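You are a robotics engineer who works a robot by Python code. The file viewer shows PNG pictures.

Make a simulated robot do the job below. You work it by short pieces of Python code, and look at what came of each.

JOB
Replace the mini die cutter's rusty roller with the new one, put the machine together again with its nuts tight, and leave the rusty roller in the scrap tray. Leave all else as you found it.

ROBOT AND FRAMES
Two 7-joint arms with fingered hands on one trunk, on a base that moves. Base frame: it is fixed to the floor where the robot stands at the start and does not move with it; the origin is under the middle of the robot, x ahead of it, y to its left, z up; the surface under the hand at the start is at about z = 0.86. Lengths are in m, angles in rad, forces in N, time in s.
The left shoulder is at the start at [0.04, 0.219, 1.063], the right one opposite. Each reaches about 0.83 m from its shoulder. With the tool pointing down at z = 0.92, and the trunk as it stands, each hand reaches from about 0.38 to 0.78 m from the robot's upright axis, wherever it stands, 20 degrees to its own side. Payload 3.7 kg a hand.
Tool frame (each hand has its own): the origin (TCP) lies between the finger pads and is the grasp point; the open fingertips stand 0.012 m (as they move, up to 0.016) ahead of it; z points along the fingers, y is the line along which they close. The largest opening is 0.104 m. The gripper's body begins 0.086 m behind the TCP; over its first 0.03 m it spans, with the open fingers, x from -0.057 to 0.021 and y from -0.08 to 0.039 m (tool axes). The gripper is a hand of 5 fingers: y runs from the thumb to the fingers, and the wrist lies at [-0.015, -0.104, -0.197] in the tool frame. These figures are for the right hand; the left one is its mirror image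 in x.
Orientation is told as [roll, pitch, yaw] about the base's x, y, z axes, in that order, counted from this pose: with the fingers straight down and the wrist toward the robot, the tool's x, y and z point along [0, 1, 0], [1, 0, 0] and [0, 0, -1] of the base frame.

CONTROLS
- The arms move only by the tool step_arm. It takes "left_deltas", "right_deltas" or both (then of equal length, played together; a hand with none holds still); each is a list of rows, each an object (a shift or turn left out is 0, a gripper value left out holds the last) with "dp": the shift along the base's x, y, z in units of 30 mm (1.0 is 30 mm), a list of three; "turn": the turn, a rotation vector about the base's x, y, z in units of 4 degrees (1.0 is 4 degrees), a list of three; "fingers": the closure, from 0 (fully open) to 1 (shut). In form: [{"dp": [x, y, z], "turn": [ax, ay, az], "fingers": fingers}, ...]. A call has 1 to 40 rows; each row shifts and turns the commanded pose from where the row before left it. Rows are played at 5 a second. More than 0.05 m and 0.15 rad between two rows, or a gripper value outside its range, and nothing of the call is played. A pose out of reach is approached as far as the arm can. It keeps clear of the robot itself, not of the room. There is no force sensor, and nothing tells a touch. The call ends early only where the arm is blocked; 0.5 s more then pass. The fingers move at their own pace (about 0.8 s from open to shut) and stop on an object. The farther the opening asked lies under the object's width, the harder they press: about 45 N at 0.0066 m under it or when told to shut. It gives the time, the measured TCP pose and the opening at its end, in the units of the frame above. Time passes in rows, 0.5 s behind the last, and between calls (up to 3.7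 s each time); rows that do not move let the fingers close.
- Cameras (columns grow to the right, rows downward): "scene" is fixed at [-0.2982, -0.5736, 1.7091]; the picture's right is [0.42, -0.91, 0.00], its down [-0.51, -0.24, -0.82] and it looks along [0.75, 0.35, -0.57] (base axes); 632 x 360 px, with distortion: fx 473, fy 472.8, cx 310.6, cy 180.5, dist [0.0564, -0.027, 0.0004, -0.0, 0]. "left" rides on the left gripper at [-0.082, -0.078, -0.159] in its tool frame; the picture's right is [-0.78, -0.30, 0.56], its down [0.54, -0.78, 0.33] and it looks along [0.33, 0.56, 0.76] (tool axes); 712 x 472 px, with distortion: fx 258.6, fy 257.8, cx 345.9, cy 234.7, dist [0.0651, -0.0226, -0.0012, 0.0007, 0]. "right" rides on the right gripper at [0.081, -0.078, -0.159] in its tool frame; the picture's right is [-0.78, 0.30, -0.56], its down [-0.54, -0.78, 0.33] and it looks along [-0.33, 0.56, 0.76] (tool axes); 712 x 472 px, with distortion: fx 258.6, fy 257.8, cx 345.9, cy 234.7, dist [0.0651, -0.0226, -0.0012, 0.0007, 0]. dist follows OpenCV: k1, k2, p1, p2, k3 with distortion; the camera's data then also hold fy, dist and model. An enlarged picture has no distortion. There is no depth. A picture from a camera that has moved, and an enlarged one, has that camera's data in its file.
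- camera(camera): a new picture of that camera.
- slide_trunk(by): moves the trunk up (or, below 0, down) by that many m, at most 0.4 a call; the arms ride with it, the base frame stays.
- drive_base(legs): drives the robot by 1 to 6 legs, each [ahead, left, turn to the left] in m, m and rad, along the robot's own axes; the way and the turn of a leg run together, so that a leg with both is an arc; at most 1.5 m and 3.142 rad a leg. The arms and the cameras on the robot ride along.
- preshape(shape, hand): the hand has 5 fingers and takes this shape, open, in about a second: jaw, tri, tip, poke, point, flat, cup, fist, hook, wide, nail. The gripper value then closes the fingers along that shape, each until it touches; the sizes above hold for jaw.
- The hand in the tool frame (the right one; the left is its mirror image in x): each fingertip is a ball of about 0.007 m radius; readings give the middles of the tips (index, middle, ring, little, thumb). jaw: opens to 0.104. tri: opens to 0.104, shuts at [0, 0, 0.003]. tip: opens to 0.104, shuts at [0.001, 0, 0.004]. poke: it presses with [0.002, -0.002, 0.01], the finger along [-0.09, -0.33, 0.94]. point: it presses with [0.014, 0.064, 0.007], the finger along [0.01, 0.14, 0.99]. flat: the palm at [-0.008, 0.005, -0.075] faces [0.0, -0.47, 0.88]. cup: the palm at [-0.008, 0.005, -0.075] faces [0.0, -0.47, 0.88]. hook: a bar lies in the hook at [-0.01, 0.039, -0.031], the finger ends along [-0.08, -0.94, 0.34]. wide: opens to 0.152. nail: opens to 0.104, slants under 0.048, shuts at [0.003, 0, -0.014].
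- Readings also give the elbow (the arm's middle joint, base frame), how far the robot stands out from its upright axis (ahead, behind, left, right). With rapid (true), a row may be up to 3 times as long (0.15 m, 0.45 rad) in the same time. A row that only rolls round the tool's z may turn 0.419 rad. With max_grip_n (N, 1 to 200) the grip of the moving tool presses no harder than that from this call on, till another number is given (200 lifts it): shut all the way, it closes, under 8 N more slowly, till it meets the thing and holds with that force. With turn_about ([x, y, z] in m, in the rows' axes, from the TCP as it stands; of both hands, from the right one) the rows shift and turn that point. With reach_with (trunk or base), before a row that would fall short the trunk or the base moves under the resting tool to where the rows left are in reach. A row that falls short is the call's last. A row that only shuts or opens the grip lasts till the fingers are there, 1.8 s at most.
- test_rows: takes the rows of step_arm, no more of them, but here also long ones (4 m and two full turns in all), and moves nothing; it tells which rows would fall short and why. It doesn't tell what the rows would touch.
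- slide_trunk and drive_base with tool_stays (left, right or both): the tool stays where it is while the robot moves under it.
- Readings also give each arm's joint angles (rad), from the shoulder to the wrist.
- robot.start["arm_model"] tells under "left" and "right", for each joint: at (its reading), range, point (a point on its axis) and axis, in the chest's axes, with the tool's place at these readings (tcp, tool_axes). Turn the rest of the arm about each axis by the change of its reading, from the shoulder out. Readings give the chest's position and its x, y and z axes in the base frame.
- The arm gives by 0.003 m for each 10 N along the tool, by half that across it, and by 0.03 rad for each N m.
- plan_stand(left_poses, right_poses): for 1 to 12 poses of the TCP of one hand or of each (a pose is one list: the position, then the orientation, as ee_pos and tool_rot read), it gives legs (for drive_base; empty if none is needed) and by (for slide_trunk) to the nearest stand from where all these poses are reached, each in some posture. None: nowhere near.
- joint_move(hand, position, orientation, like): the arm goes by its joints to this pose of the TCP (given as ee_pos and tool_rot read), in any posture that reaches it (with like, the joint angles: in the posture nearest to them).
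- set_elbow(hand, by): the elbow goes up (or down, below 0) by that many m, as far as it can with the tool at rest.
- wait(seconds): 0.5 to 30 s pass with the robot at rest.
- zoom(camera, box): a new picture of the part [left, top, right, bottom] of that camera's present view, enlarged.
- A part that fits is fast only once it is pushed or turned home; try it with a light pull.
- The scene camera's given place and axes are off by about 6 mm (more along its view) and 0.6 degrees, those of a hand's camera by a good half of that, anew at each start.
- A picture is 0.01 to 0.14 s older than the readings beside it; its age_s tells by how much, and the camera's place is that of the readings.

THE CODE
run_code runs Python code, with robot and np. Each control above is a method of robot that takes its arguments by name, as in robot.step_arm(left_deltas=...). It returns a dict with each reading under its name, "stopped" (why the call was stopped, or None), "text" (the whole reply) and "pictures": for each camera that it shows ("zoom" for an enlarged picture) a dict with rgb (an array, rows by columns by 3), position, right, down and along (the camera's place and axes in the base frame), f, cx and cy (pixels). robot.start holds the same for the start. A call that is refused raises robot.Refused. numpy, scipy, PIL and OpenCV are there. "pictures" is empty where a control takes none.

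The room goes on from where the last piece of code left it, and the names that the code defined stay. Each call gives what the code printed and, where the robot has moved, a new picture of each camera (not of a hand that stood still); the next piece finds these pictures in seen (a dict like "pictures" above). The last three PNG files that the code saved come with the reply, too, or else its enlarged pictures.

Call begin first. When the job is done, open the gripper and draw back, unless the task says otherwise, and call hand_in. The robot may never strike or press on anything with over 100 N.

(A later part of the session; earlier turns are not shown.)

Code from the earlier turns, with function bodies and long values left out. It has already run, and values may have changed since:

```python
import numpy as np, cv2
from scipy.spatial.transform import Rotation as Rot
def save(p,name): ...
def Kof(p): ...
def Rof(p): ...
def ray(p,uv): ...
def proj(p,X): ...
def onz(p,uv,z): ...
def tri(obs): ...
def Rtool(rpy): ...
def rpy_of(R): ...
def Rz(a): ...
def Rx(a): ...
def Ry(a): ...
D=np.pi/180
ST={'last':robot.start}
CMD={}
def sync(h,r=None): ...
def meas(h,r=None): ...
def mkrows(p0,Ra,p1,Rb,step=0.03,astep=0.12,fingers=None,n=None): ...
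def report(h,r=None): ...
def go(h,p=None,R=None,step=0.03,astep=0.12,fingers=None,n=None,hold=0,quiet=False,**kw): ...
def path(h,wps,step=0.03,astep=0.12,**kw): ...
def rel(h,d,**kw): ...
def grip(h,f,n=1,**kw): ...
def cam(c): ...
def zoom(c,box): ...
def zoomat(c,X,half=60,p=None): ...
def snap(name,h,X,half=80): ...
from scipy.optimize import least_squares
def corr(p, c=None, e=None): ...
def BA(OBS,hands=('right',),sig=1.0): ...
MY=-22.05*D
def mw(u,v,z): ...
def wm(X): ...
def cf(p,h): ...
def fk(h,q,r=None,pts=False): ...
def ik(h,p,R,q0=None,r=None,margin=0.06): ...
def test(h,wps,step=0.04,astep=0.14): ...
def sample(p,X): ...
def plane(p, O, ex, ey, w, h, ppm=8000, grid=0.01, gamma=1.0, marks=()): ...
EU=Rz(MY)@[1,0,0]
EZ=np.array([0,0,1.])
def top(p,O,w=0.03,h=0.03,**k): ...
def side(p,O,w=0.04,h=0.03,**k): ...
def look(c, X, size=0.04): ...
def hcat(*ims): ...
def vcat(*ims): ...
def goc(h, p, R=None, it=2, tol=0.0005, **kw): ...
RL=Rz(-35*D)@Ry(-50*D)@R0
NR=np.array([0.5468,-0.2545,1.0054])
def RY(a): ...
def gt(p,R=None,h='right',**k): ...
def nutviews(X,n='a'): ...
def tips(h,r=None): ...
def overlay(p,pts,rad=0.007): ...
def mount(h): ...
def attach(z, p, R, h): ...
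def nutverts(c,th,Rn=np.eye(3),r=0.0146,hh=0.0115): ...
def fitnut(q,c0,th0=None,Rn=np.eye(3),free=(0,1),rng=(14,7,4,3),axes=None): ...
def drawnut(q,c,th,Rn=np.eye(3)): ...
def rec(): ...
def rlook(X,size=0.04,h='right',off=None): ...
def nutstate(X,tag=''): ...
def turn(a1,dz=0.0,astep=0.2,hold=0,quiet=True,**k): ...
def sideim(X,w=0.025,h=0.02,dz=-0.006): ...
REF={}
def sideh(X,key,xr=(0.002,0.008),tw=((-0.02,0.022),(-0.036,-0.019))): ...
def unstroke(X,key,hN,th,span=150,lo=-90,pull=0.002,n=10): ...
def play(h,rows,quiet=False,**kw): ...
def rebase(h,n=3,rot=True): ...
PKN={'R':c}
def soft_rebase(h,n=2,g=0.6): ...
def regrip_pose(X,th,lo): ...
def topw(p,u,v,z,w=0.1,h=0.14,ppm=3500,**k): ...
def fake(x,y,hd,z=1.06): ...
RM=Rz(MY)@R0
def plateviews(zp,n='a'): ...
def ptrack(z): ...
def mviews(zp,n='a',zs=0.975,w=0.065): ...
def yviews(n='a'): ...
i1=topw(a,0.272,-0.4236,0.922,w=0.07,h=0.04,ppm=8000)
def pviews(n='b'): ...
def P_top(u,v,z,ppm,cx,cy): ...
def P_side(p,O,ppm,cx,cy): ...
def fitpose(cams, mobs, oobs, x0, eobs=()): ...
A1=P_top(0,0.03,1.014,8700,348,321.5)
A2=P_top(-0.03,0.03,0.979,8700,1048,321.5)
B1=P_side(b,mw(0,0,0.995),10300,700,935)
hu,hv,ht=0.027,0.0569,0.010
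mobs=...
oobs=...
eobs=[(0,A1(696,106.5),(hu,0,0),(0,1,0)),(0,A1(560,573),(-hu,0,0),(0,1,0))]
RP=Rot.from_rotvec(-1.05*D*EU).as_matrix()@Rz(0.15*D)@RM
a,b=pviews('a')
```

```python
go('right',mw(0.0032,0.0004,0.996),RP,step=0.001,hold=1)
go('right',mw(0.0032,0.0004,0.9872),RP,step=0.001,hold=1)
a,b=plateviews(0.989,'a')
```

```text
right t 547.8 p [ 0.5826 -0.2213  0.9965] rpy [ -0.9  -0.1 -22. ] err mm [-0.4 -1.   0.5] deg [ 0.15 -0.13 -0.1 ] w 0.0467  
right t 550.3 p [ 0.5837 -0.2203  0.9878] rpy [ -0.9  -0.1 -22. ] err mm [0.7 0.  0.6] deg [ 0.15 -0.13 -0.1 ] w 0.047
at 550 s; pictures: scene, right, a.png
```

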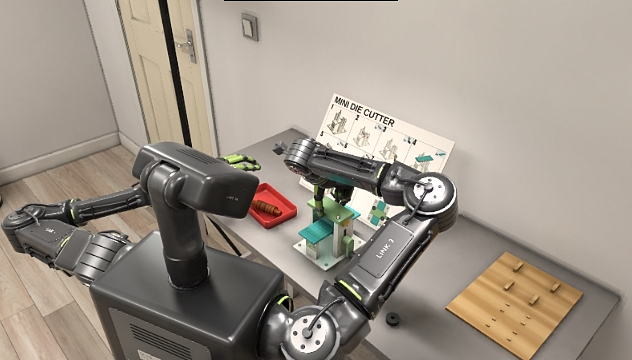

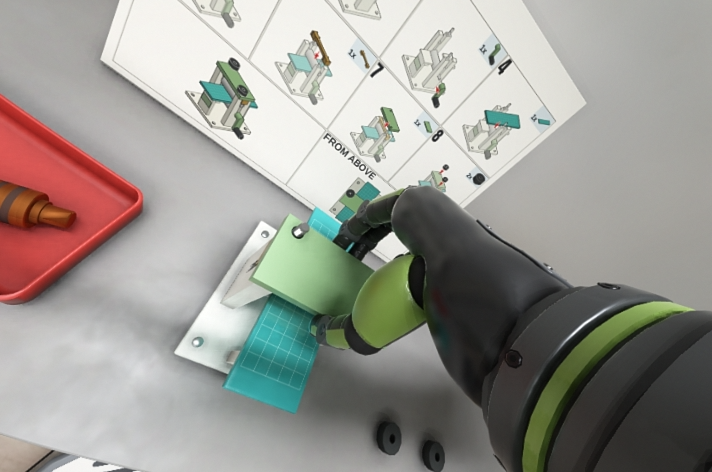

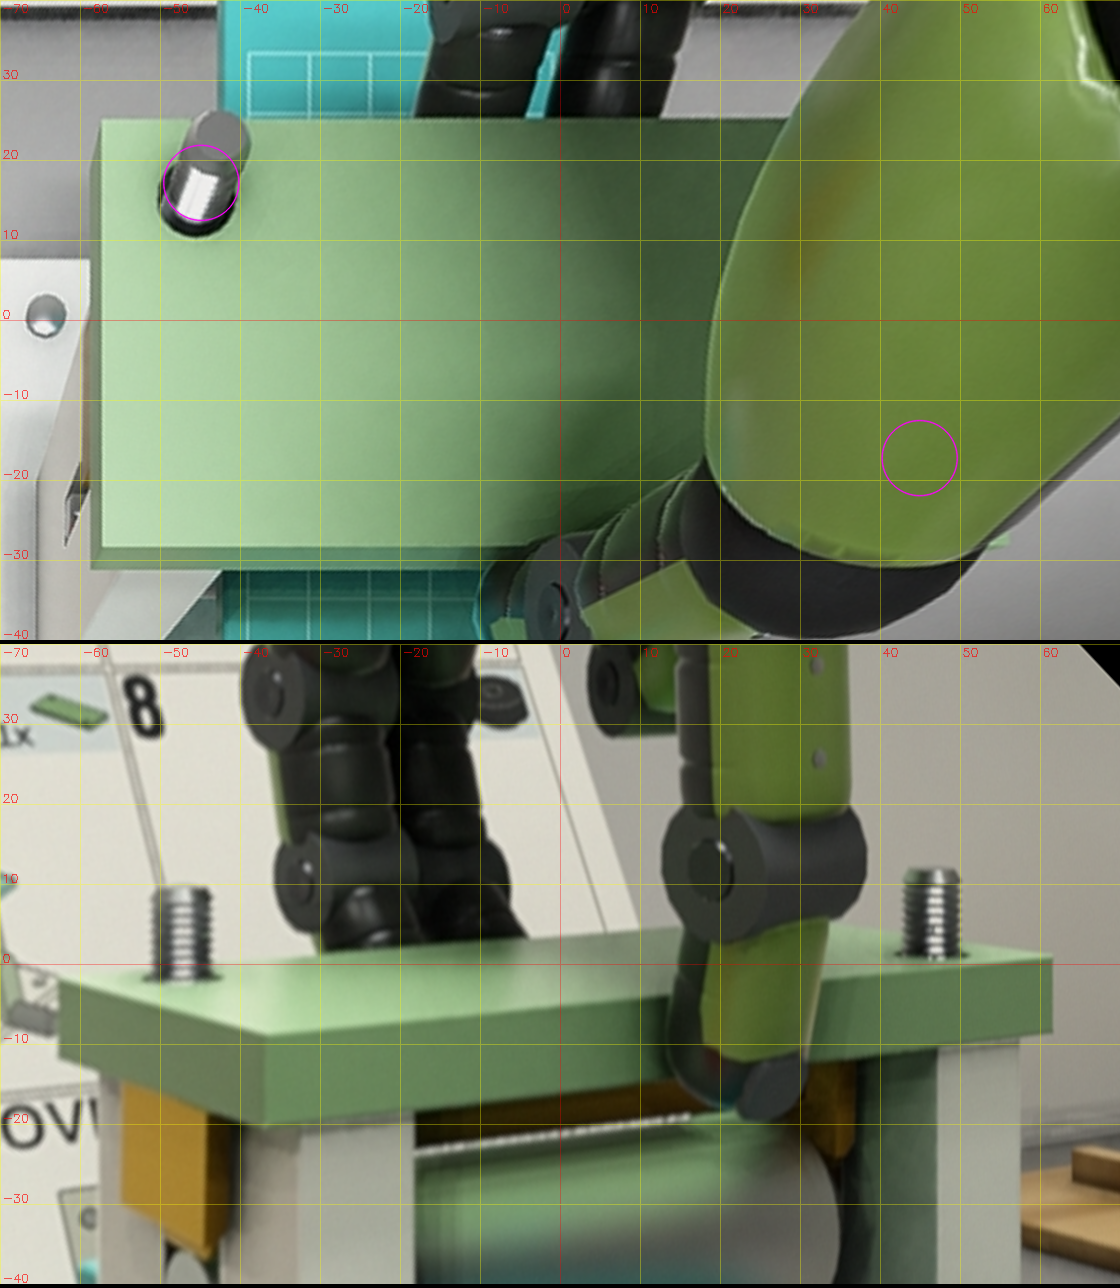

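```python
grip('right',0.4,1); grip('right',0.28,2)
rel('right',[0,0,0.05],step=0.008)
go('right',[0.55,-0.42,1.07],RY(-10),fingers=0.55)
rel('left',[0,0,0.03])
r=robot.drive_base(legs=[[-0.114,0.0,0.0],[0.0,0.149,0.0]]); ST['last']=r; print(r['stopped'],r['robot x, y, heading'])
sync('left'); sync('right'); HIST={'right':[],'left':[]}
go('left',[0.58,0.03,0.99],RL,hold=1)
N1=PKN['R']
go('right',N1+[0,0,0.10],RY(20),hold=1); go('right',N1+[0,0,0.06],hold=1); go('right',N1+[0,0,0.04],hold=1); rebase('right',3)
go('right',N1+[0,0,0.02],RY(20),hold=1)
i1,c,th=nutstate(N1); save(i1,'a.png')
```

```text
right t 551.6 p [ 0.5836 -0.2204  0.9879] rpy [ -0.9  -0.1 -22. ] err mm [ 0.6 -0.1  0.7] deg [ 0.15 -0.13 -0.1 ] w 0.0635  
right t 552.3 p [ 0.5836 -0.2204  0.9879] rpy [ -0.9  -0.1 -22. ] err mm [ 0.6 -0.1  0.7] deg [ 0.15 -0.13 -0.1 ] w 0.0753  
right t 554.2 p [ 0.5826 -0.2207  1.0382] rpy [ -0.9  -0.1 -22. ] err mm [-0.4 -0.4  1. ] deg [ 0.15 -0.13 -0.1 ] w 0.0753  
right t 556.2 p [ 0.5493 -0.4196  1.0691] rpy [ 0.1 -0.3 -9.9] err mm [-0.7  0.4 -0.9] deg [ 0.06 -0.3   0.09] w 0.0456  
left t 556.9 p [0.5793 0.0276 1.018 ] rpy [  0.1 -50.1 -34.9] err mm [-0.7 -2.4 -2. ] deg [ 0.02 -0.1   0.19] w 0.1039  
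None [-0.0043, -0.0017, -0.001]
left t 562.1 p [0.5794 0.0276 0.9891] rpy [  0.1 -50.  -34.8] err mm [-0.6 -2.4 -0.9] deg [ 0.05 -0.06  0.25] w 0.1039  
right t 564.5 p [ 0.4382 -0.3662  0.9758] rpy [ 0.2  0.  20.1] err mm [ 0.7  1.6 -0.7] deg [0.22 0.08 0.05] w 0.0456  
right t 565.3 p [ 0.4377 -0.3666  0.9359] rpy [ 0.2  0.1 20.1] err mm [ 0.2  1.2 -0.6] deg [0.18 0.19 0.05] w 0.0456  
right t 565.8 p [ 0.4378 -0.3673  0.916 ] rpy [ 0.2  0.  20.1] err mm [ 0.3  0.5 -0.5] deg [0.22 0.08 0.05] w 0.0456  
rebase [ 0.4  1.1 -0.6] [0.2  0.11 0.05] sd [0.2 0.5 0.1]
right t 566.4 p [ 0.4375 -0.3686  0.8984] rpy [-0.2  0.1 20.1] err mm [-0.  -0.8  1.9] deg [-0.23 -0.02  0.05] w 0.0456  
 yaw 20.0 nut off [-0.6  1.5  0. ] th 4.3 rel 14.3 (61, 0.43, 83) [[9.3, 30.2, 3.8], [-8.6, 31.5, 3.5], [0.2, -31.0, 2.9]]
at 566 s; pictures: scene, right, a.png
```

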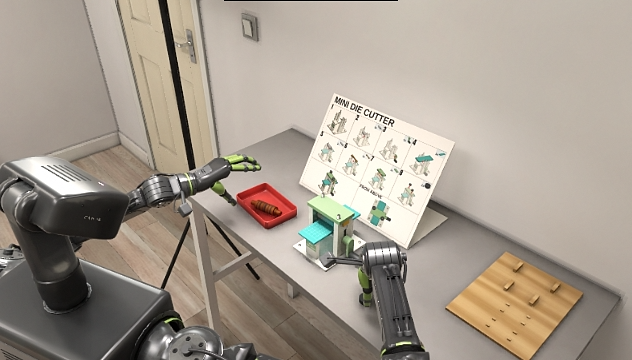

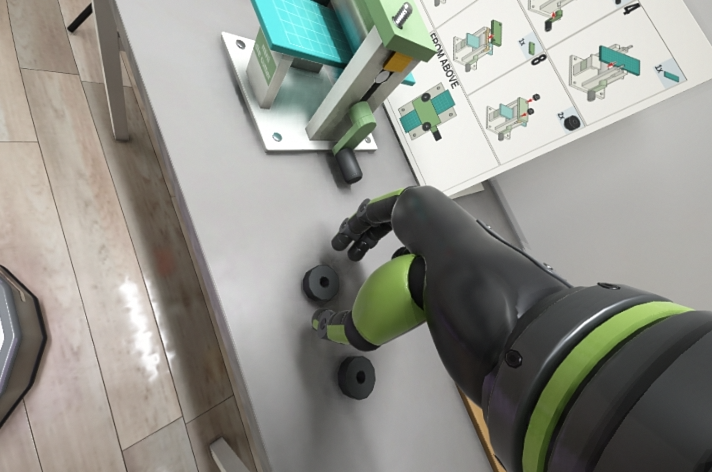

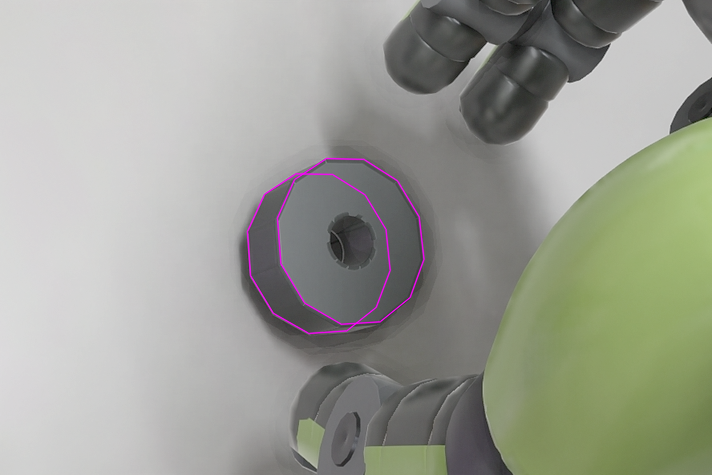

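```python
def pick_nut(c,th,yaw0=20):
    y=(th/D+15-(yaw0-15))%30+(yaw0-15); ty=np.array([np.cos(y*D),np.sin(y*D),0])
    go('right',c+0.0008*ty+[0,0,0.006],RY(y),step=0.006,hold=1)
    go('right',c+0.0008*ty+[0,0,-0.0003],RY(y),step=0.003,hold=1); nutstate(c,'open')
    grip('right',1.0,2,max_grip_n=9); nutstate(c,'shut')
    rel('right',[0,0,0.005],step=0.0015,quiet=True); rel('right',[0,0,0.03],step=0.008,hold=1)
    return nutstate(CMD['right'][0],'lifted')
i1,_,_=pick_nut(c,th)
assert ST['last']['right_gripper_width']>0.017
rel('right',[0,0,0.14],step=0.025)
go('right',NR+[0,0,0.045],RY(70),step=0.02,astep=0.1,hold=1)
rel('right',[0,0,-0.008],step=0.004,hold=1); rel('right',[0,0,-0.007],step=0.004,hold=1); rebase('right',3)
go('right',NR+[0,0,0.026],RY(70),step=0.003,hold=2)
def nviews(X,n='b'):
    p=CMD['right'][0]; q=rlook(p-[0,0,0.01],0.04); c,th,sc=fitnut(q,p); print('nut-X',np.round((c-X)*1000,2),'nut-tcp',np.round((c-p)*1000,2),round(th/D,1),sc)
    b=look('left',X,0.04); s=look('scene',X,0.04)
    save(vcat(hcat(drawnut(q,c,th),s['rgb']),hcat(top(q,X-[0,0,0.0164],0.03,0.03,ppm=10000,grid=0.005,marks=[(0,0,0.005)]),side(b,X,0.035,0.03,ppm=10000,gamma=0.7,grid=0.005))),n+'.png'); return q,b,c
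q,b,c=nviews(NR)
```

```text
right t 567.3 p [ 0.4378 -0.3669  0.8824] rpy [-0.1  0.1 19.7] err mm [ 0.1 -0.9 -0.1] deg [-0.15  0.07  0.37] w 0.0456  
right t 568.2 p [ 0.438  -0.367   0.8763] rpy [-0.2  0.1 19.6] err mm [ 0.3 -1.   0.1] deg [-0.18 -0.    0.32] w 0.0456  
open yaw 19.3 nut off [-0.2 -0.6  0. ] th 4.6 rel 15.4 (67, 0.55, 91) [[9.3, 30.2, 3.8], [-8.6, 31.5, 3.5], [0.2, -31.0, 2.9]]
right t 570.1 p [ 0.438  -0.3668  0.8764] rpy [-0.1  0.1 19.6] err mm [ 0.3 -0.8  0.2] deg [-0.15  0.07  0.32] w 0.023  
shut yaw 19.3 nut off [-0.  -0.9  0. ] th 1.9 rel 12.6 (35, 0.44, 52) [[8.5, 18.0, 4.2], [-8.8, 18.0, 4.0], [0.1, -19.0, 3.2]]
right t 572.6 p [ 0.4395 -0.3677  0.9118] rpy [-0.1  0.1 19.6] err mm [ 1.8 -1.7  0.6] deg [-0.15  0.07  0.32] w 0.0203  
lifted yaw 19.3 nut off [-0.7 -1.1  0. ] th 4.0 rel 14.8 (45, 0.39, 64) [[8.5, 18.0, 4.2], [-7.6, 18.6, 3.8], [0.1, -19.0, 3.2]]
right t 574.3 p [ 0.4368 -0.3673  1.052 ] rpy [-0.1  0.1 19.6] err mm [-0.9 -1.3  0.8] deg [-0.15  0.07  0.32] w 0.0203  
right t 577.4 p [ 0.5477 -0.2562  1.0509] rpy [-0.1 -0.2 70.1] err mm [ 0.9 -1.7  0.5] deg [ 0.14 -0.11  0.07] w 0.0213  
right t 578.2 p [ 0.5458 -0.2565  1.0422] rpy [-0.1 -0.2 70.1] err mm [-1.  -2.  -0.2] deg [ 0.14 -0.11  0.07] w 0.0215  
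right t 579.0 p [ 0.5462 -0.2572  1.0355] rpy [-0.1 -0.2 70.1] err mm [-0.6 -2.7  0.1] deg [ 0.14 -0.11  0.07] w 0.0212  
rebase [-0.2 -2.1  0.1] [ 0.14 -0.11  0.07] sd [0.8 0.4 0.3]
right t 579.9 p [ 0.5464 -0.254   1.0321] rpy [-0.1 -0.2 70.1] err mm [-0.4  0.5  0.7] deg [ 0.14 -0.11  0.07] w 0.0212  
nut-X [ 0.75 -1.4  26.  ] nut-tcp [ 0.75 -1.4   0.  ] 27.5 (53, 0.5, 69)
at 580 s; pictures: scene, right, b.png
```

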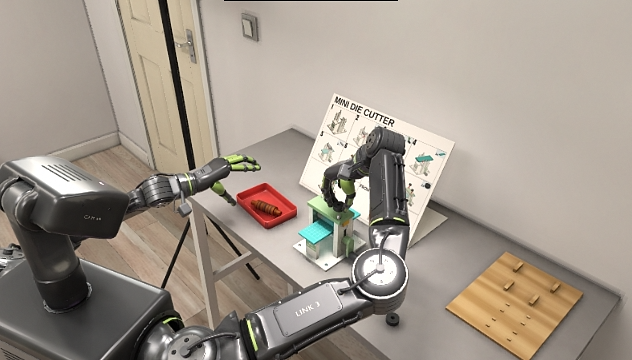

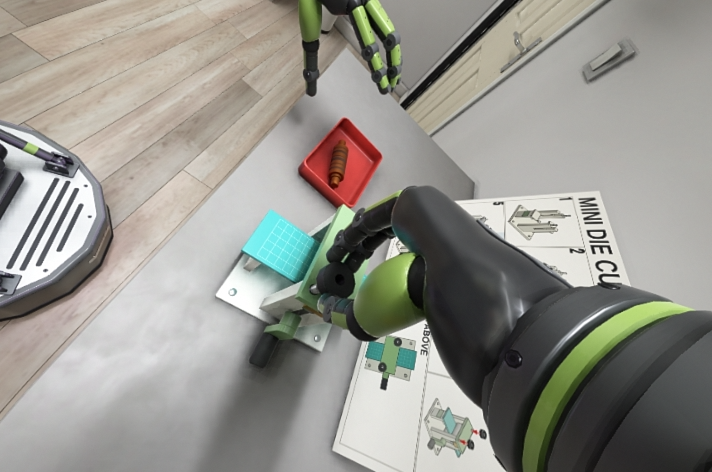

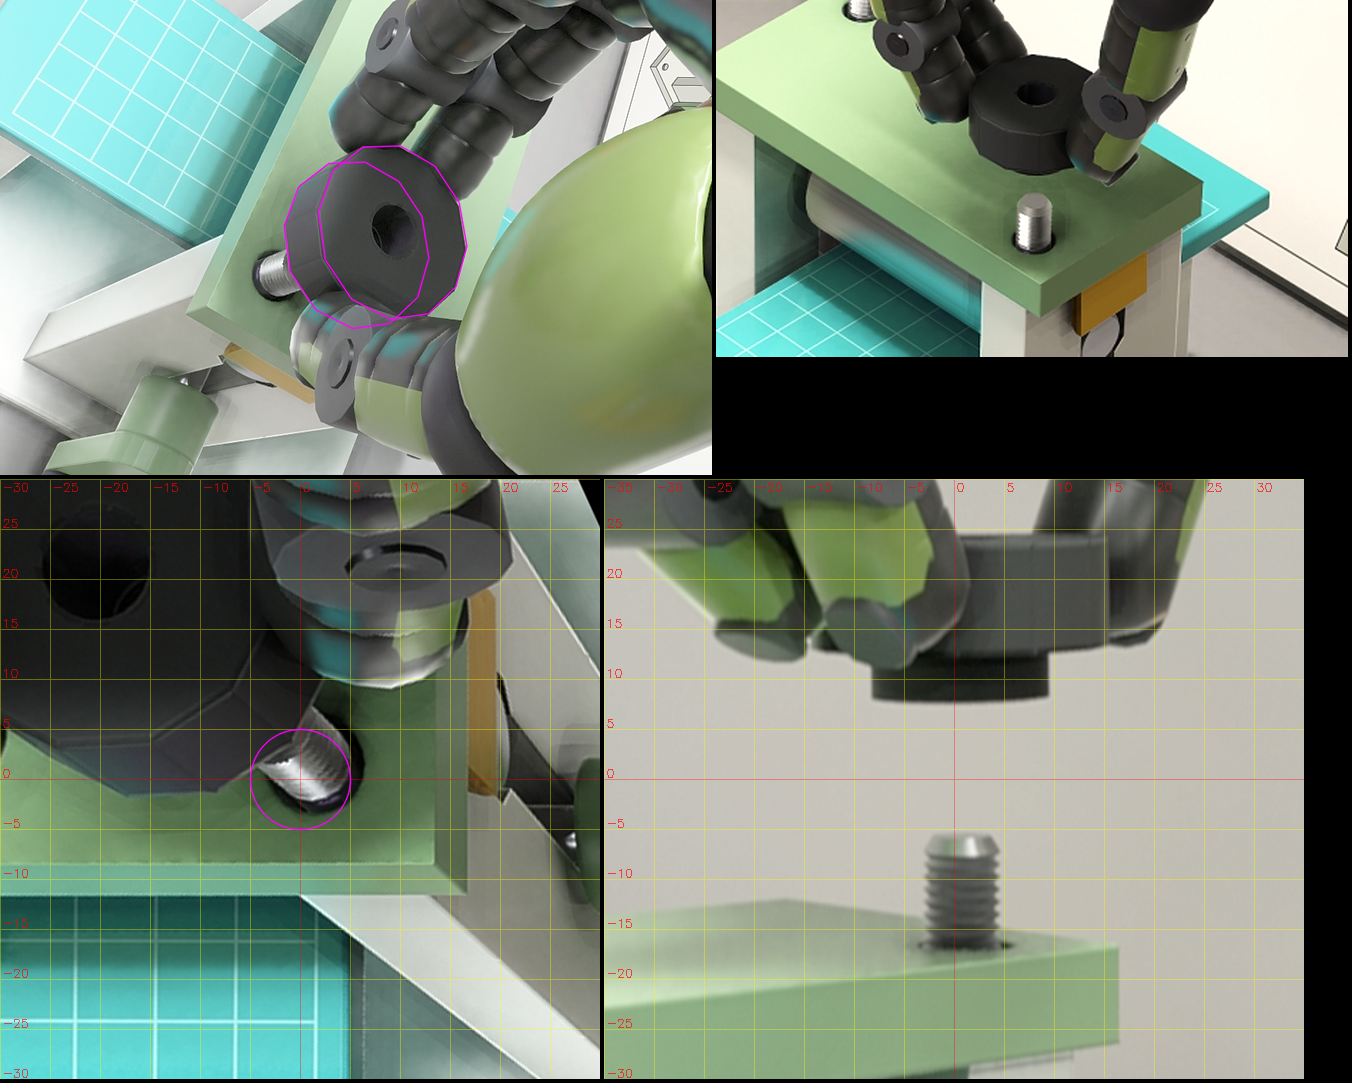

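```python
CR=np.array([-0.0001,-0.0003,0])
go('right',NR+CR+[0,0,0.0145],RY(70),step=0.002,hold=1)
q,b,c=nviews(NR,'a')
go('right',NR+CR+[0,0,0.0057],RY(70),step=0.0008,hold=1)
q,b,c=nviews(NR,'b')
```

```text
right t 581.4 p [ 0.5469 -0.2531  1.02  ] rpy [-0.1 -0.2 70.1] err mm [0.2 1.7 0.1] deg [ 0.14 -0.11  0.07] w 0.0222  
nut-X [ 0.18 -1.61 14.5 ] nut-tcp [ 0.28 -1.31  0.  ] 24.3 (41, 0.33, 59)
right t 583.9 p [ 0.5475 -0.2554  1.0117] rpy [-0.1 -0.2 70.1] err mm [ 0.8 -0.6  0.6] deg [ 0.14 -0.11  0.07] w 0.0223  
nut-X [ 0.43 -1.4   5.7 ] nut-tcp [ 0.53 -1.1   0.  ] 24.6 (43, 0.6, 61)
at 584 s; pictures: scene, right, a.png, b.png
```

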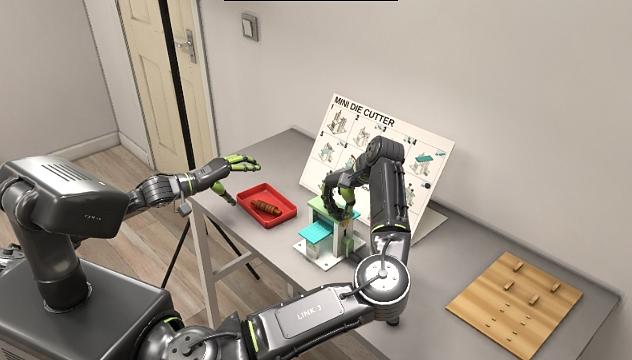

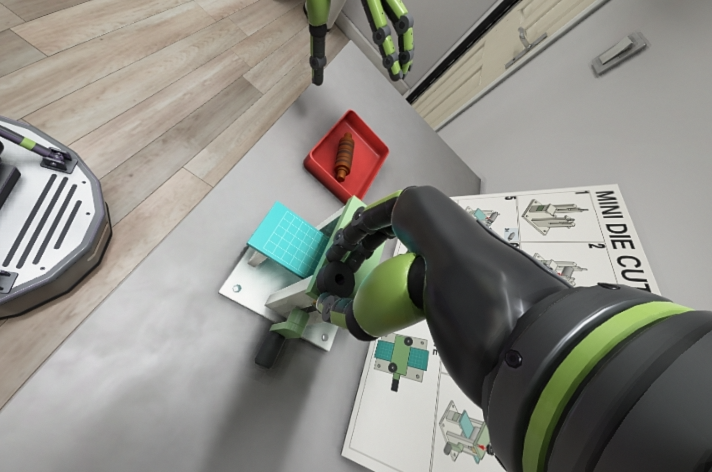

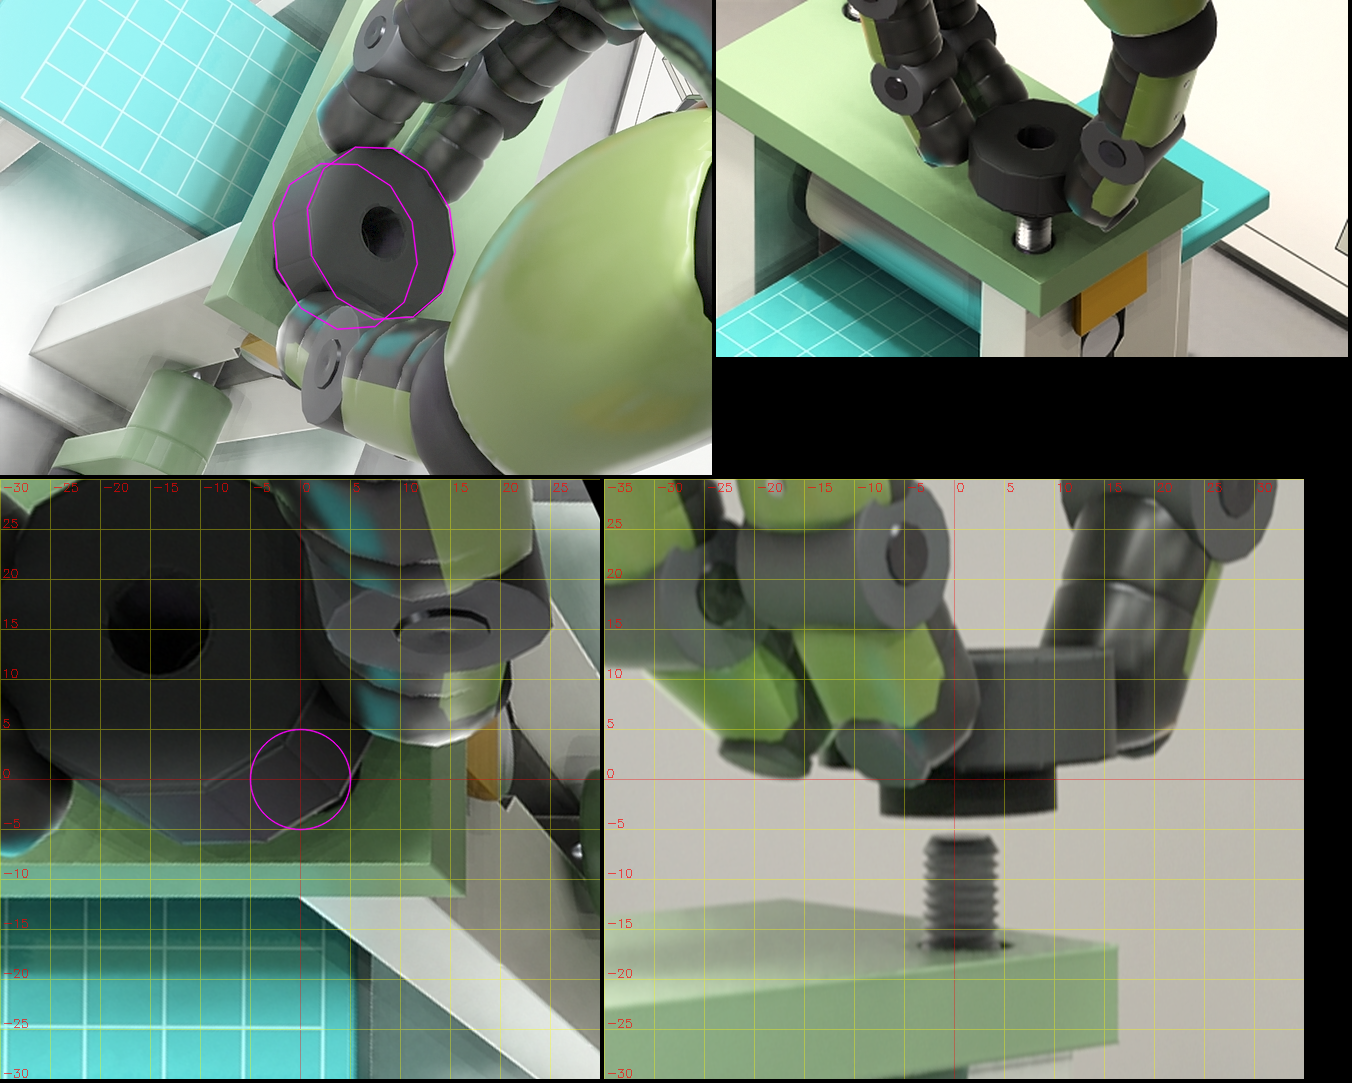

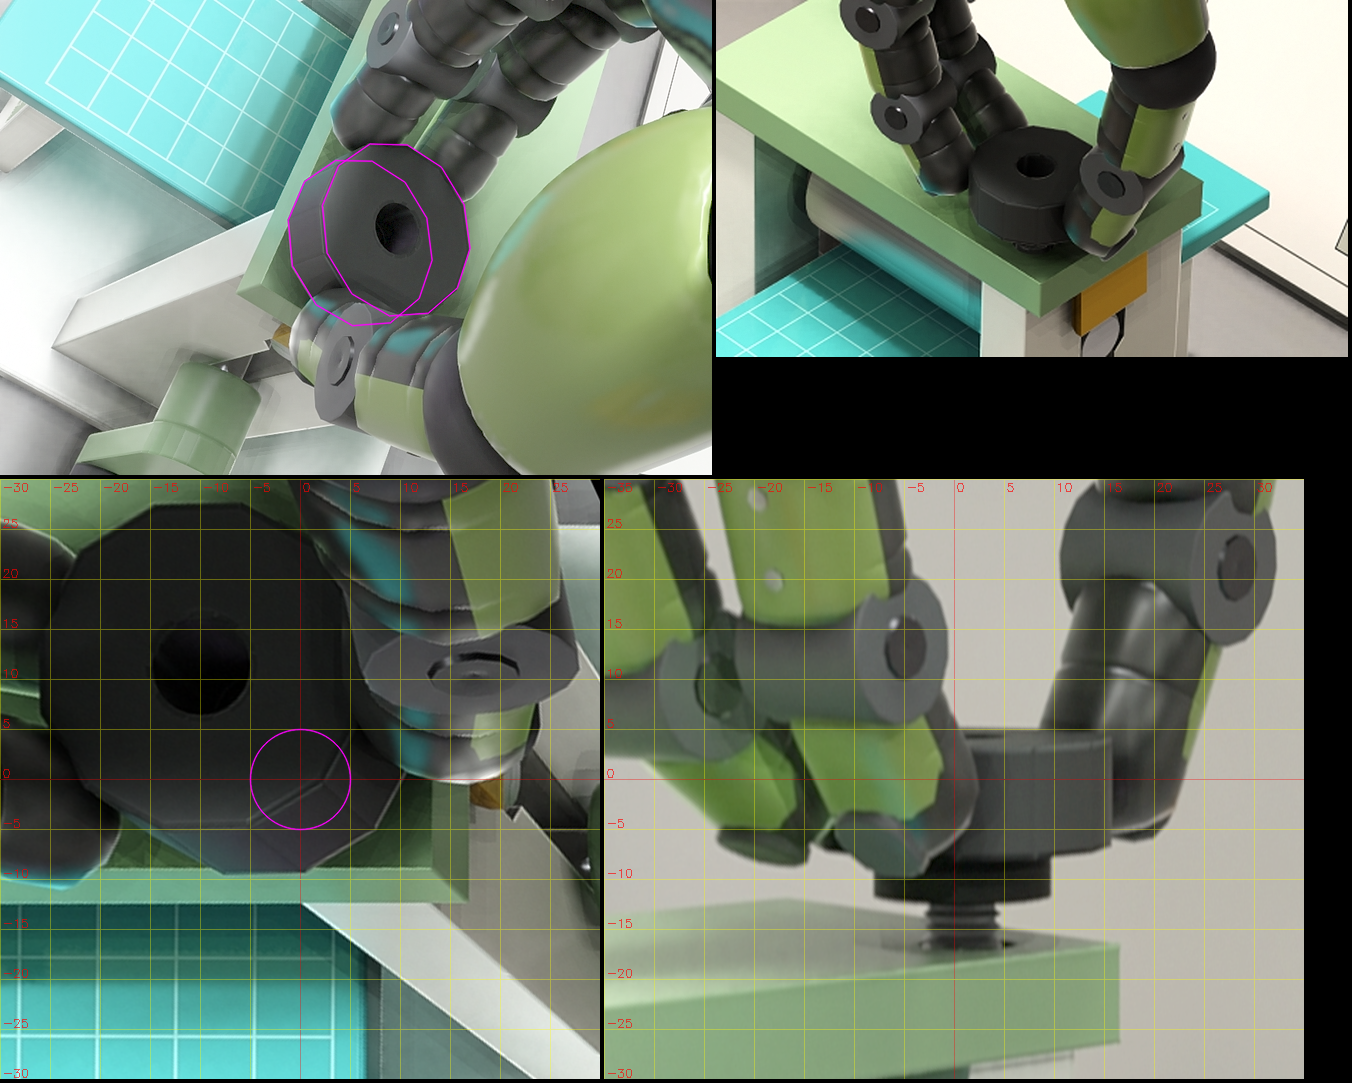

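```python
REF.pop('R',None)
h0,im0,sc=sideh(NR,'R',xr=(0.003,0.008)); print(h0)
def turnto(a1,dp,astep=0.15,hold=1,**k):
    p0,Ra=CMD['right']; a0=rpy_of(Ra)[2]/D; n=max(1,int(np.ceil(abs(a1-a0)*D/astep)))
    rows=[{'dp':[float(x) for x in np.array(dp)/n/0.03],'turn':[0,0,float((a1-a0)/n/4)]} for _ in range(n)]+[{} for _ in range(hold)]
    return play('right',rows,**k)
rel('right',[0,0,-0.0006],hold=1)
turnto(-5,[0.0003,-0.001,-0.0003],astep=0.1); i1,_,_=nutstate(NR+[0,0,0.0047])
turnto(-80,[0.0,-0.0008,-0.0003],astep=0.1); i2,_,_=nutstate(NR+[0,0,0.0045])
grip('right',0.55,2); i3,c,th=nutstate(NR+[0,0,0.0045],'open')
turn(65,astep=0.3,hold=1)
h,im1,sc=sideh(NR,'R',xr=(0.003,0.008)); print(h,sc)
save(vcat(hcat(i1,i2),hcat(im0,im1)),'a.png')
```

```text
0.0051
right t 584.4 p [ 0.5474 -0.2553  1.0116] rpy [-0.1 -0.2 70.1] err mm [ 0.7 -0.5  1.1] deg [ 0.14 -0.11  0.07] w 0.0227  
right t 587.6 p [ 0.5478 -0.2554  1.0115] rpy [ 0.1  0.1 -5.1] err mm [0.8 0.4 1.3] deg [ 0.07  0.11 -0.1 ] w 0.0202  
 yaw -5.0 nut off [-0.5 -1.3  0. ] th 11.6 rel 16.6 (44, 0.45, 58) [[7.8, 19.1, 4.3], [-9.1, 17.3, 4.5], [-0.4, -19.1, 2.1]]
right t 590.7 p [ 0.5472 -0.254   1.011 ] rpy [  0.1  -0.2 -80.2] err mm [0.2 2.6 1.1] deg [-0.15 -0.14 -0.21] w 0.0202  
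 yaw -80.0 nut off [0.4 0.2 0. ] th 2.1 rel 22.1 (58, 0.34, 63) [[8.5, 17.5, 3.8], [-9.0, 16.6, 2.5], [-1.5, -20.4, 2.2]]
right t 592.4 p [ 0.5468 -0.2573  1.011 ] rpy [  0.1  -0.1 -80.2] err mm [-0.2 -0.7  1.1] deg [-0.05 -0.07 -0.21] w 0.0471  
open yaw -80.0 nut off [0.7 2.  0. ] th 1.5 rel 21.5 (65, 0.6, 94) [[8.4, 30.7, 4.2], [-9.0, 30.1, 3.6], [-0.2, -31.3, 2.7]]
0.0047 1.0
at 595 s; pictures: scene, right, a.png
```

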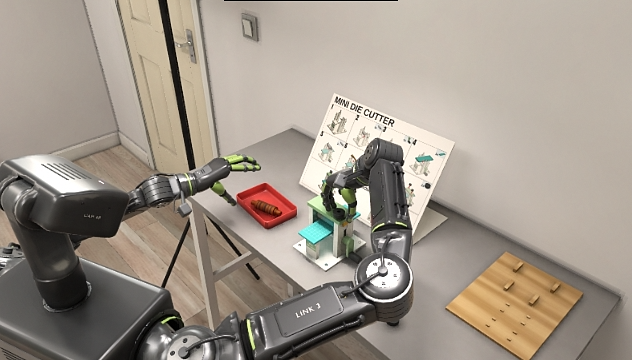

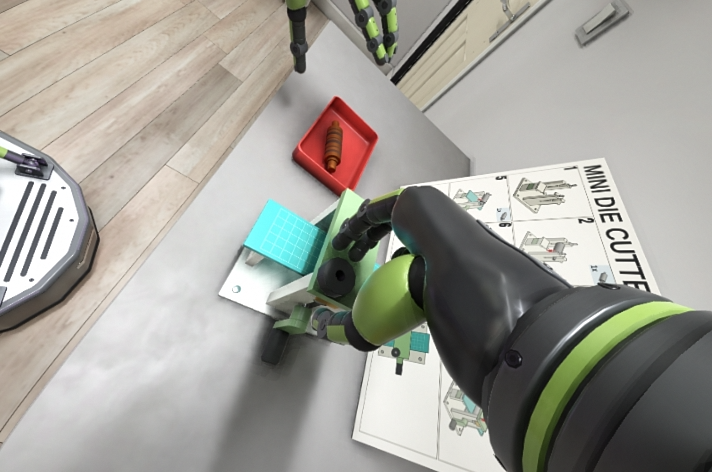

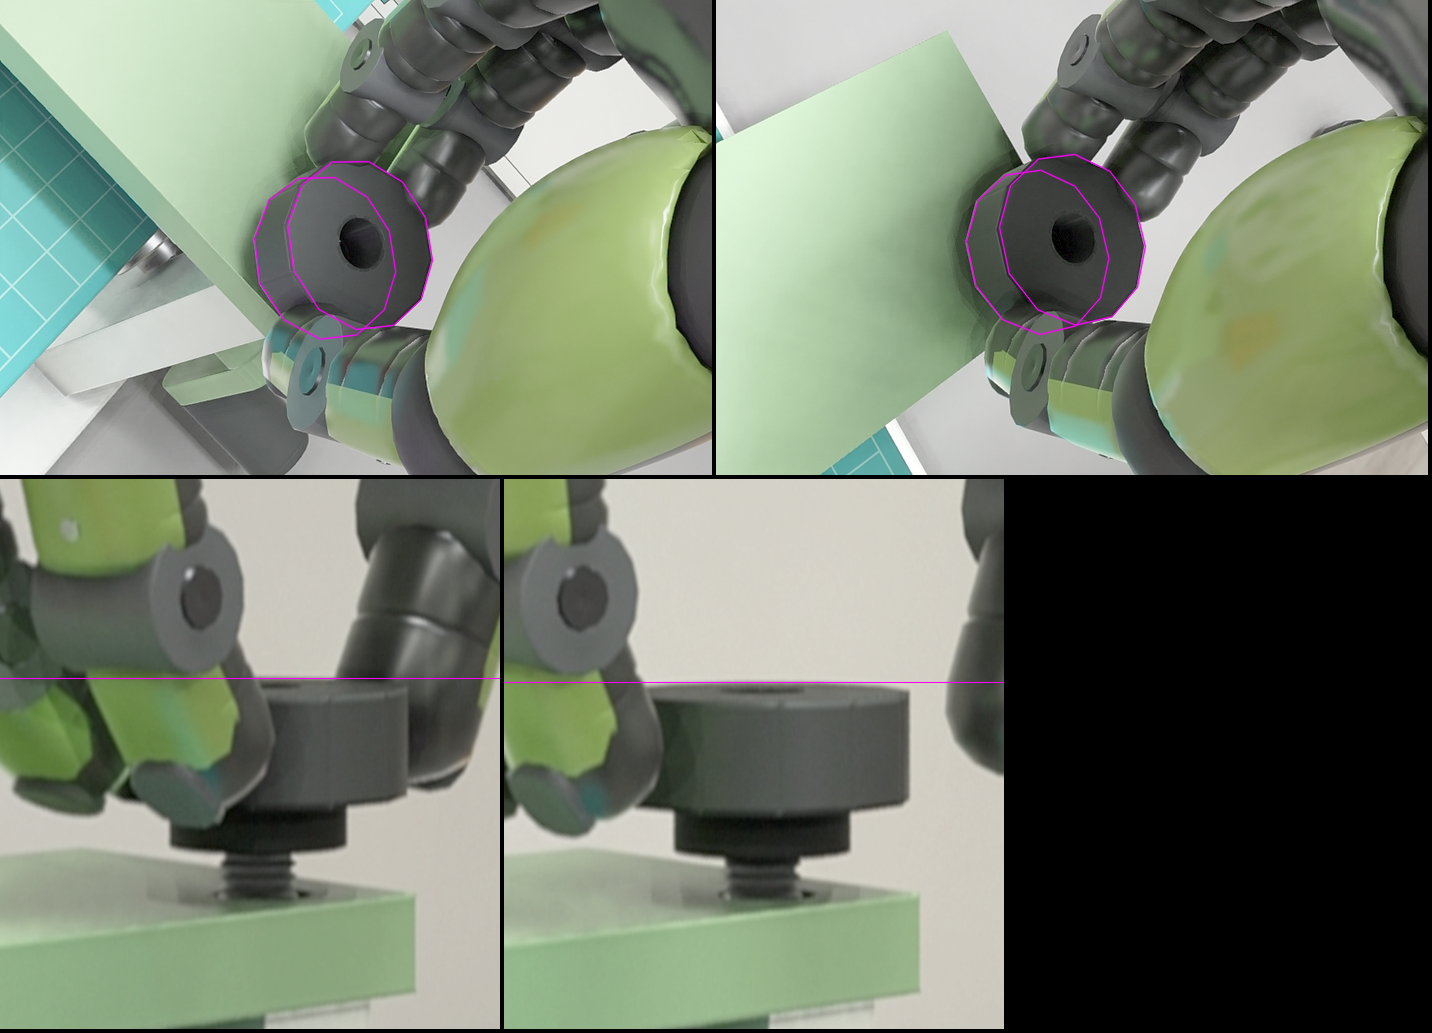

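```python
def onstroke(X,hN,th,span=150,hi=85,n=10):
    a0=hi-((hi-(th/D+15))%30)
    turn(a0,astep=0.35,hold=1); soft_rebase('right'); go('right',X+[0,0,hN-0.0003],None,hold=1,quiet=True)
    grip('right',1.0,1,max_grip_n=n,quiet=True)
    turnto(a0-span,[0,0,-0.0006],astep=0.2,quiet=True); nutstate(X+[0,0,hN-0.0005],'end')
    grip('right',0.55,1,quiet=True); _,c,th2=nutstate(X+[0,0,hN-0.0005],'open')
    return th2
ON={'R':143.}; ims=[]; h0=h; hN=0.0044
for k in range(7):
    th=onstroke(NR,hN,th); ON['R']+=150
    turn(65,astep=0.35,hold=1)
    h,im,sc=sideh(NR,'R',xr=(0.003,0.008)); ims.append(im); print(ON['R'],'h',round(h*1000,2),'drop',round((h0-h)*1000,2),sc,np.round(HIST['right'][-1][:3]*1000,1))
    hN-=(h0-h)
    if h0-h<0.00025: h0=h; print('stalled'); break
    h0=h
save(vcat(hcat(*ims[:4]),hcat(*ims[4:])) if len(ims)>4 else hcat(*ims),'a.png'); print(hN)
```

```text
end yaw -73.5 nut off [-0.9  1.   0. ] th 2.0 rel 15.4 (57, 0.43, 61) [[8.8, 15.5, 4.4], [-9.2, 18.1, 2.6], [0.7, -19.4, 2.5]]
open yaw -73.5 nut off [1.  2.5 0. ] th 1.8 rel 15.2 (75, 0.47, 98) [[7.4, 30.7, 3.8], [-9.0, 29.5, 2.2], [0.4, -31.2, 2.7]]
293.0 h 4.2 drop 0.5 1.0 [ 0.3 -1.2  1.7]
end yaw -73.2 nut off [-1.   0.9  0. ] th 6.2 rel 19.4 (52, 0.38, 58) [[9.1, 15.8, 3.7], [-7.6, 18.0, 3.9], [0.6, -20.1, 3.4]]
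open yaw -73.2 nut off [1.1 1.4 0. ] th 5.7 rel 18.9 (72, 0.56, 96) [[9.4, 31.2, 4.6], [-8.1, 28.9, 3.7], [-0.5, -33.0, 2.4]]
443.0 h 3.7 drop 0.5 1.0 [-1.4  0.6  0.7]
end yaw -69.3 nut off [-0.6  1.2  0. ] th 6.8 rel 16.2 (54, 0.49, 67) [[9.7, 17.1, 3.9], [-7.9, 16.9, 4.0], [0.8, -20.0, 2.7]]
open yaw -69.3 nut off [0.1 0.9 0. ] th 7.2 rel 16.6 (76, 0.59, 95) [[8.9, 30.6, 4.0], [-8.0, 30.8, 4.4], [0.1, -32.1, 3.5]]
593.0 h 3.2 drop 0.5 1.0 [-0.6  0.9  0.3]
end yaw -67.8 nut off [-1.1  0.3  0. ] th 8.7 rel 16.5 (57, 0.32, 63) [[9.0, 16.8, 2.7], [-9.3, 18.3, 3.5], [-0.4, -19.0, 3.4]]
open yaw -67.8 nut off [-0.1  1.2  0. ] th 7.8 rel 15.5 (75, 0.49, 98) [[9.1, 30.2, 4.2], [-8.2, 30.3, 4.1], [-0.7, -32.4, 3.3]]
743.0 h 2.8 drop 0.4 0.99 [ 0.1 -0.6  1.8]
end yaw -67.2 nut off [-1.6  0.6  0. ] th 10.7 rel 17.9 (52, 0.39, 64) [[8.8, 15.8, 3.3], [-9.0, 16.6, 3.6], [0.3, -19.8, 2.6]]
open yaw -67.2 nut off [0.5 0.6 0. ] th 10.5 rel 17.7 (71, 0.49, 97) [[8.3, 30.2, 4.1], [-8.1, 30.4, 3.8], [-1.0, -31.7, 2.6]]
893.0 h 2.3 drop 0.5 1.0 [-1.   0.8  1.8]
end yaw -94.5 nut off [-0.5  0.7  0. ] th 9.5 rel 14.1 (55, 0.38, 63) [[8.7, 17.3, 4.6], [-8.1, 18.5, 4.0], [1.5, -19.6, 2.4]]
open yaw -94.5 nut off [0.6 0.5 0. ] th 10.0 rel 14.5 (76, 0.47, 97) [[8.5, 30.5, 4.2], [-8.5, 29.8, 4.5], [0.4, -31.0, 3.2]]
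1043.0 h 1.8 drop 0.5 0.99 [0.3 1.1 1. ]
end yaw -65.0 nut off [-1.2  1.7  0. ] th 8.8 rel 13.9 (59, 0.38, 64) [[10.0, 15.2, 5.0], [-7.8, 17.0, 3.5], [1.5, -19.6, 1.9]]
open yaw -65.0 nut off [0.  1.5 0. ] th 9.0 rel 14.1 (74, 0.44, 98) [[9.1, 31.5, 3.9], [-8.9, 31.2, 3.9], [0.0, -30.8, 3.8]]
1193.0 h 1.2 drop 0.6 0.99 [ 0.5 -1.2  0.5]
0.0009
at 665 s; pictures: scene, right
```

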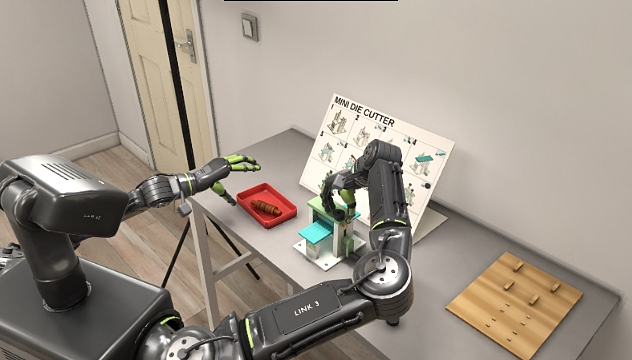

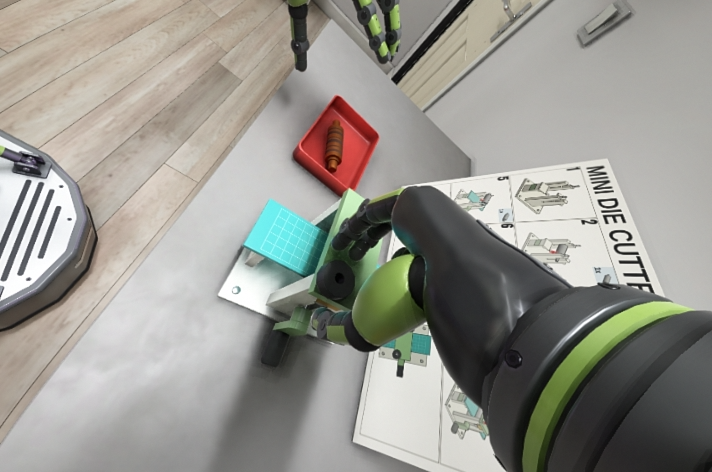

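```python
th=onstroke(NR,hN,th,hi=88); ON['R']+=150
turn(65,astep=0.35,hold=1)
h,im1,sc=sideh(NR,'R',xr=(0.003,0.008)); print(ON['R'],'h',round(h*1000,2),'drop',round((h0-h)*1000,2)); hN-=(h0-h); h0=h
def stepped(X,hN,th,n,steps,hi=88,da=12,lagstop=12):
    a0=hi-((hi-(th/D+15))%30)
    turn(a0,astep=0.35,hold=1); soft_rebase('right'); go('right',X+[0,0,hN-0.0003],None,hold=1,quiet=True)
    _,c,t0=nutstate(X+[0,0,hN],'open'); grip('right',1.0,2,max_grip_n=n,quiet=True)
    tot=0; tp=t0; lag=0
    for i in range(steps):
        turnto(a0-da*(i+1),[0,0,-0.00004],astep=0.07,quiet=True)
        im,c,t=nutstate(X+[0,0,hN]); d=((tp-t)/D+7)%30-7; tot+=d; tp=t; lag=da*(i+1)-tot
        print('   turned',round(d,1),'total',round(tot,1),'lag',round(lag,1),'err',np.round(HIST['right'][-1][:3]*1000,1),round(HIST['right'][-1][5]/D,2))
        if lag>lagstop: break
    return tot,tp,im
tot,th,im2=stepped(NR,hN,th,12,13)
save(hcat(im1,im2),'a.png')
```

```text
end yaw -66.0 nut off [-0.8  0.9  0. ] th 13.6 rel 19.6 (48, 0.4, 58) [[10.0, 16.4, 3.4], [-8.9, 16.6, 3.8], [0.9, -19.2, 3.2]]
open yaw -66.0 nut off [0.1 1.4 0. ] th 13.5 rel 19.4 (70, 0.51, 95) [[9.2, 29.8, 4.2], [-7.3, 30.2, 4.1], [0.1, -32.4, 2.2]]
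1343.0 h 0.7 drop 0.5
open yaw 58.4 nut off [-0.1 -0.2  0. ] th 14.0 rel 15.6 (72, 0.49, 96) [[9.2, 29.8, 4.2], [-7.3, 30.2, 4.1], [0.1, -32.4, 2.2]]
 yaw 46.5 nut off [-0.6 -1.1  0. ] th 3.8 rel 17.3 (48, 0.27, 56) [[10.2, 15.8, 4.7], [-9.4, 18.2, 2.5], [-0.1, -18.8, 2.5]]
   turned 10.2 total 10.2 lag 1.8 err [1.2 1.9 1. ] -0.06
 yaw 34.5 nut off [-1. -1.  0.] th 22.1 rel 17.7 (42, 0.45, 60) [[10.2, 15.8, 4.7], [-9.4, 18.2, 2.5], [-0.1, -18.8, 2.5]]
   turned 11.7 total 21.9 lag 2.1 err [1.3 1.9 1.1] 0.25
 yaw 22.5 nut off [-1.4 -0.9  0. ] th 9.5 rel 17.0 (45, 0.47, 56) [[10.2, 15.8, 4.7], [-9.4, 18.2, 2.5], [-0.1, -18.8, 2.5]]
   turned 12.6 total 34.5 lag 1.5 err [1.5 1.9 1.1] 0.11
 yaw 10.5 nut off [-1.7 -0.3  0. ] th 27.0 rel 16.6 (45, 0.31, 56) [[10.2, 15.8, 4.7], [-9.4, 18.2, 2.5], [-0.1, -18.8, 2.5]]
   turned 12.5 total 47.0 lag 1.0 err [1.5 1.7 1.2] 0.08
 yaw -1.5 nut off [-1.7  0.1  0. ] th 15.0 rel 16.6 (47, 0.28, 59) [[8.6, 16.0, 3.9], [-9.4, 18.2, 2.5], [-0.1, -18.8, 2.5]]
   turned 12.0 total 59.0 lag 1.0 err [1.6 1.6 1.1] 0.33
 yaw -13.5 nut off [-1.9  0.3  0. ] th 1.7 rel 15.3 (50, 0.33, 59) [[8.9, 15.9, 4.8], [-8.4, 18.4, 4.0], [0.7, -19.0, 2.6]]
   turned 13.3 total 72.3 lag -0.3 err [1.7 1.8 1.3] -0.05
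 yaw -25.5 nut off [-1.7  0.8  0. ] th 19.0 rel 14.5 (49, 0.45, 60) [[8.9, 15.9, 4.8], [-8.4, 18.4, 4.0], [0.7, -19.0, 2.6]]
   turned 12.7 total 85.1 lag -1.1 err [1.8 1.6 1.4] 0.21
 yaw -37.5 nut off [-1.6  1.2  0. ] th 7.0 rel 14.5 (49, 0.37, 63) [[8.9, 15.9, 4.8], [-8.4, 18.4, 4.0], [0.7, -19.0, 2.6]]
   turned 12.0 total 97.0 lag -1.0 err [ 2.7 -0.2  1.2] -0.17
 yaw -49.5 nut off [-1.5  1.3  0. ] th 26.1 rel 15.6 (50, 0.45, 62) [[8.9, 15.9, 4.8], [-8.4, 18.4, 4.0], [-0.2, -18.9, 2.7]]
   turned 10.9 total 107.9 lag 0.1 err [ 2.9 -0.1  1.4] -0.14
 yaw -61.5 nut off [-0.5  1.3  0. ] th 17.8 rel 19.3 (31, 0.77, 59) [[8.9, 15.9, 4.8], [-8.4, 18.4, 4.0], [-0.2, -18.9, 2.7]]
   turned 8.3 total 116.2 lag 3.8 err [ 2.9 -0.2  1.3] 0.34
 yaw -73.5 nut off [-0.9  1.7  0. ] th 8.4 rel 22.0 (53, 0.38, 56) [[10.7, 15.1, 4.2], [-8.4, 18.4, 4.0], [-1.2, -18.5, 3.3]]
   turned 9.4 total 125.6 lag 6.4 err [ 2.9 -0.2  1.2] -0.09
 yaw -85.5 nut off [-0.5  1.8  0. ] th 27.7 rel 23.2 (54, 0.27, 59) [[10.7, 15.1, 4.2], [-8.4, 18.4, 4.0], [-1.2, -18.5, 3.3]]
   turned 10.8 total 136.4 lag 7.6 err [ 2.8 -0.2  1.2] -0.01
 yaw -97.5 nut off [0.  1.9 0. ] th 15.5 rel 23.0 (54, 0.26, 58) [[10.7, 15.1, 4.2], [-7.9, 18.1, 2.4], [0.3, -19.0, 2.5]]
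   turned 12.2 total 148.6 lag 7.4 err [ 2.7 -0.5  1.1] 0.19
at 691 s; pictures: scene, right, a.png
```

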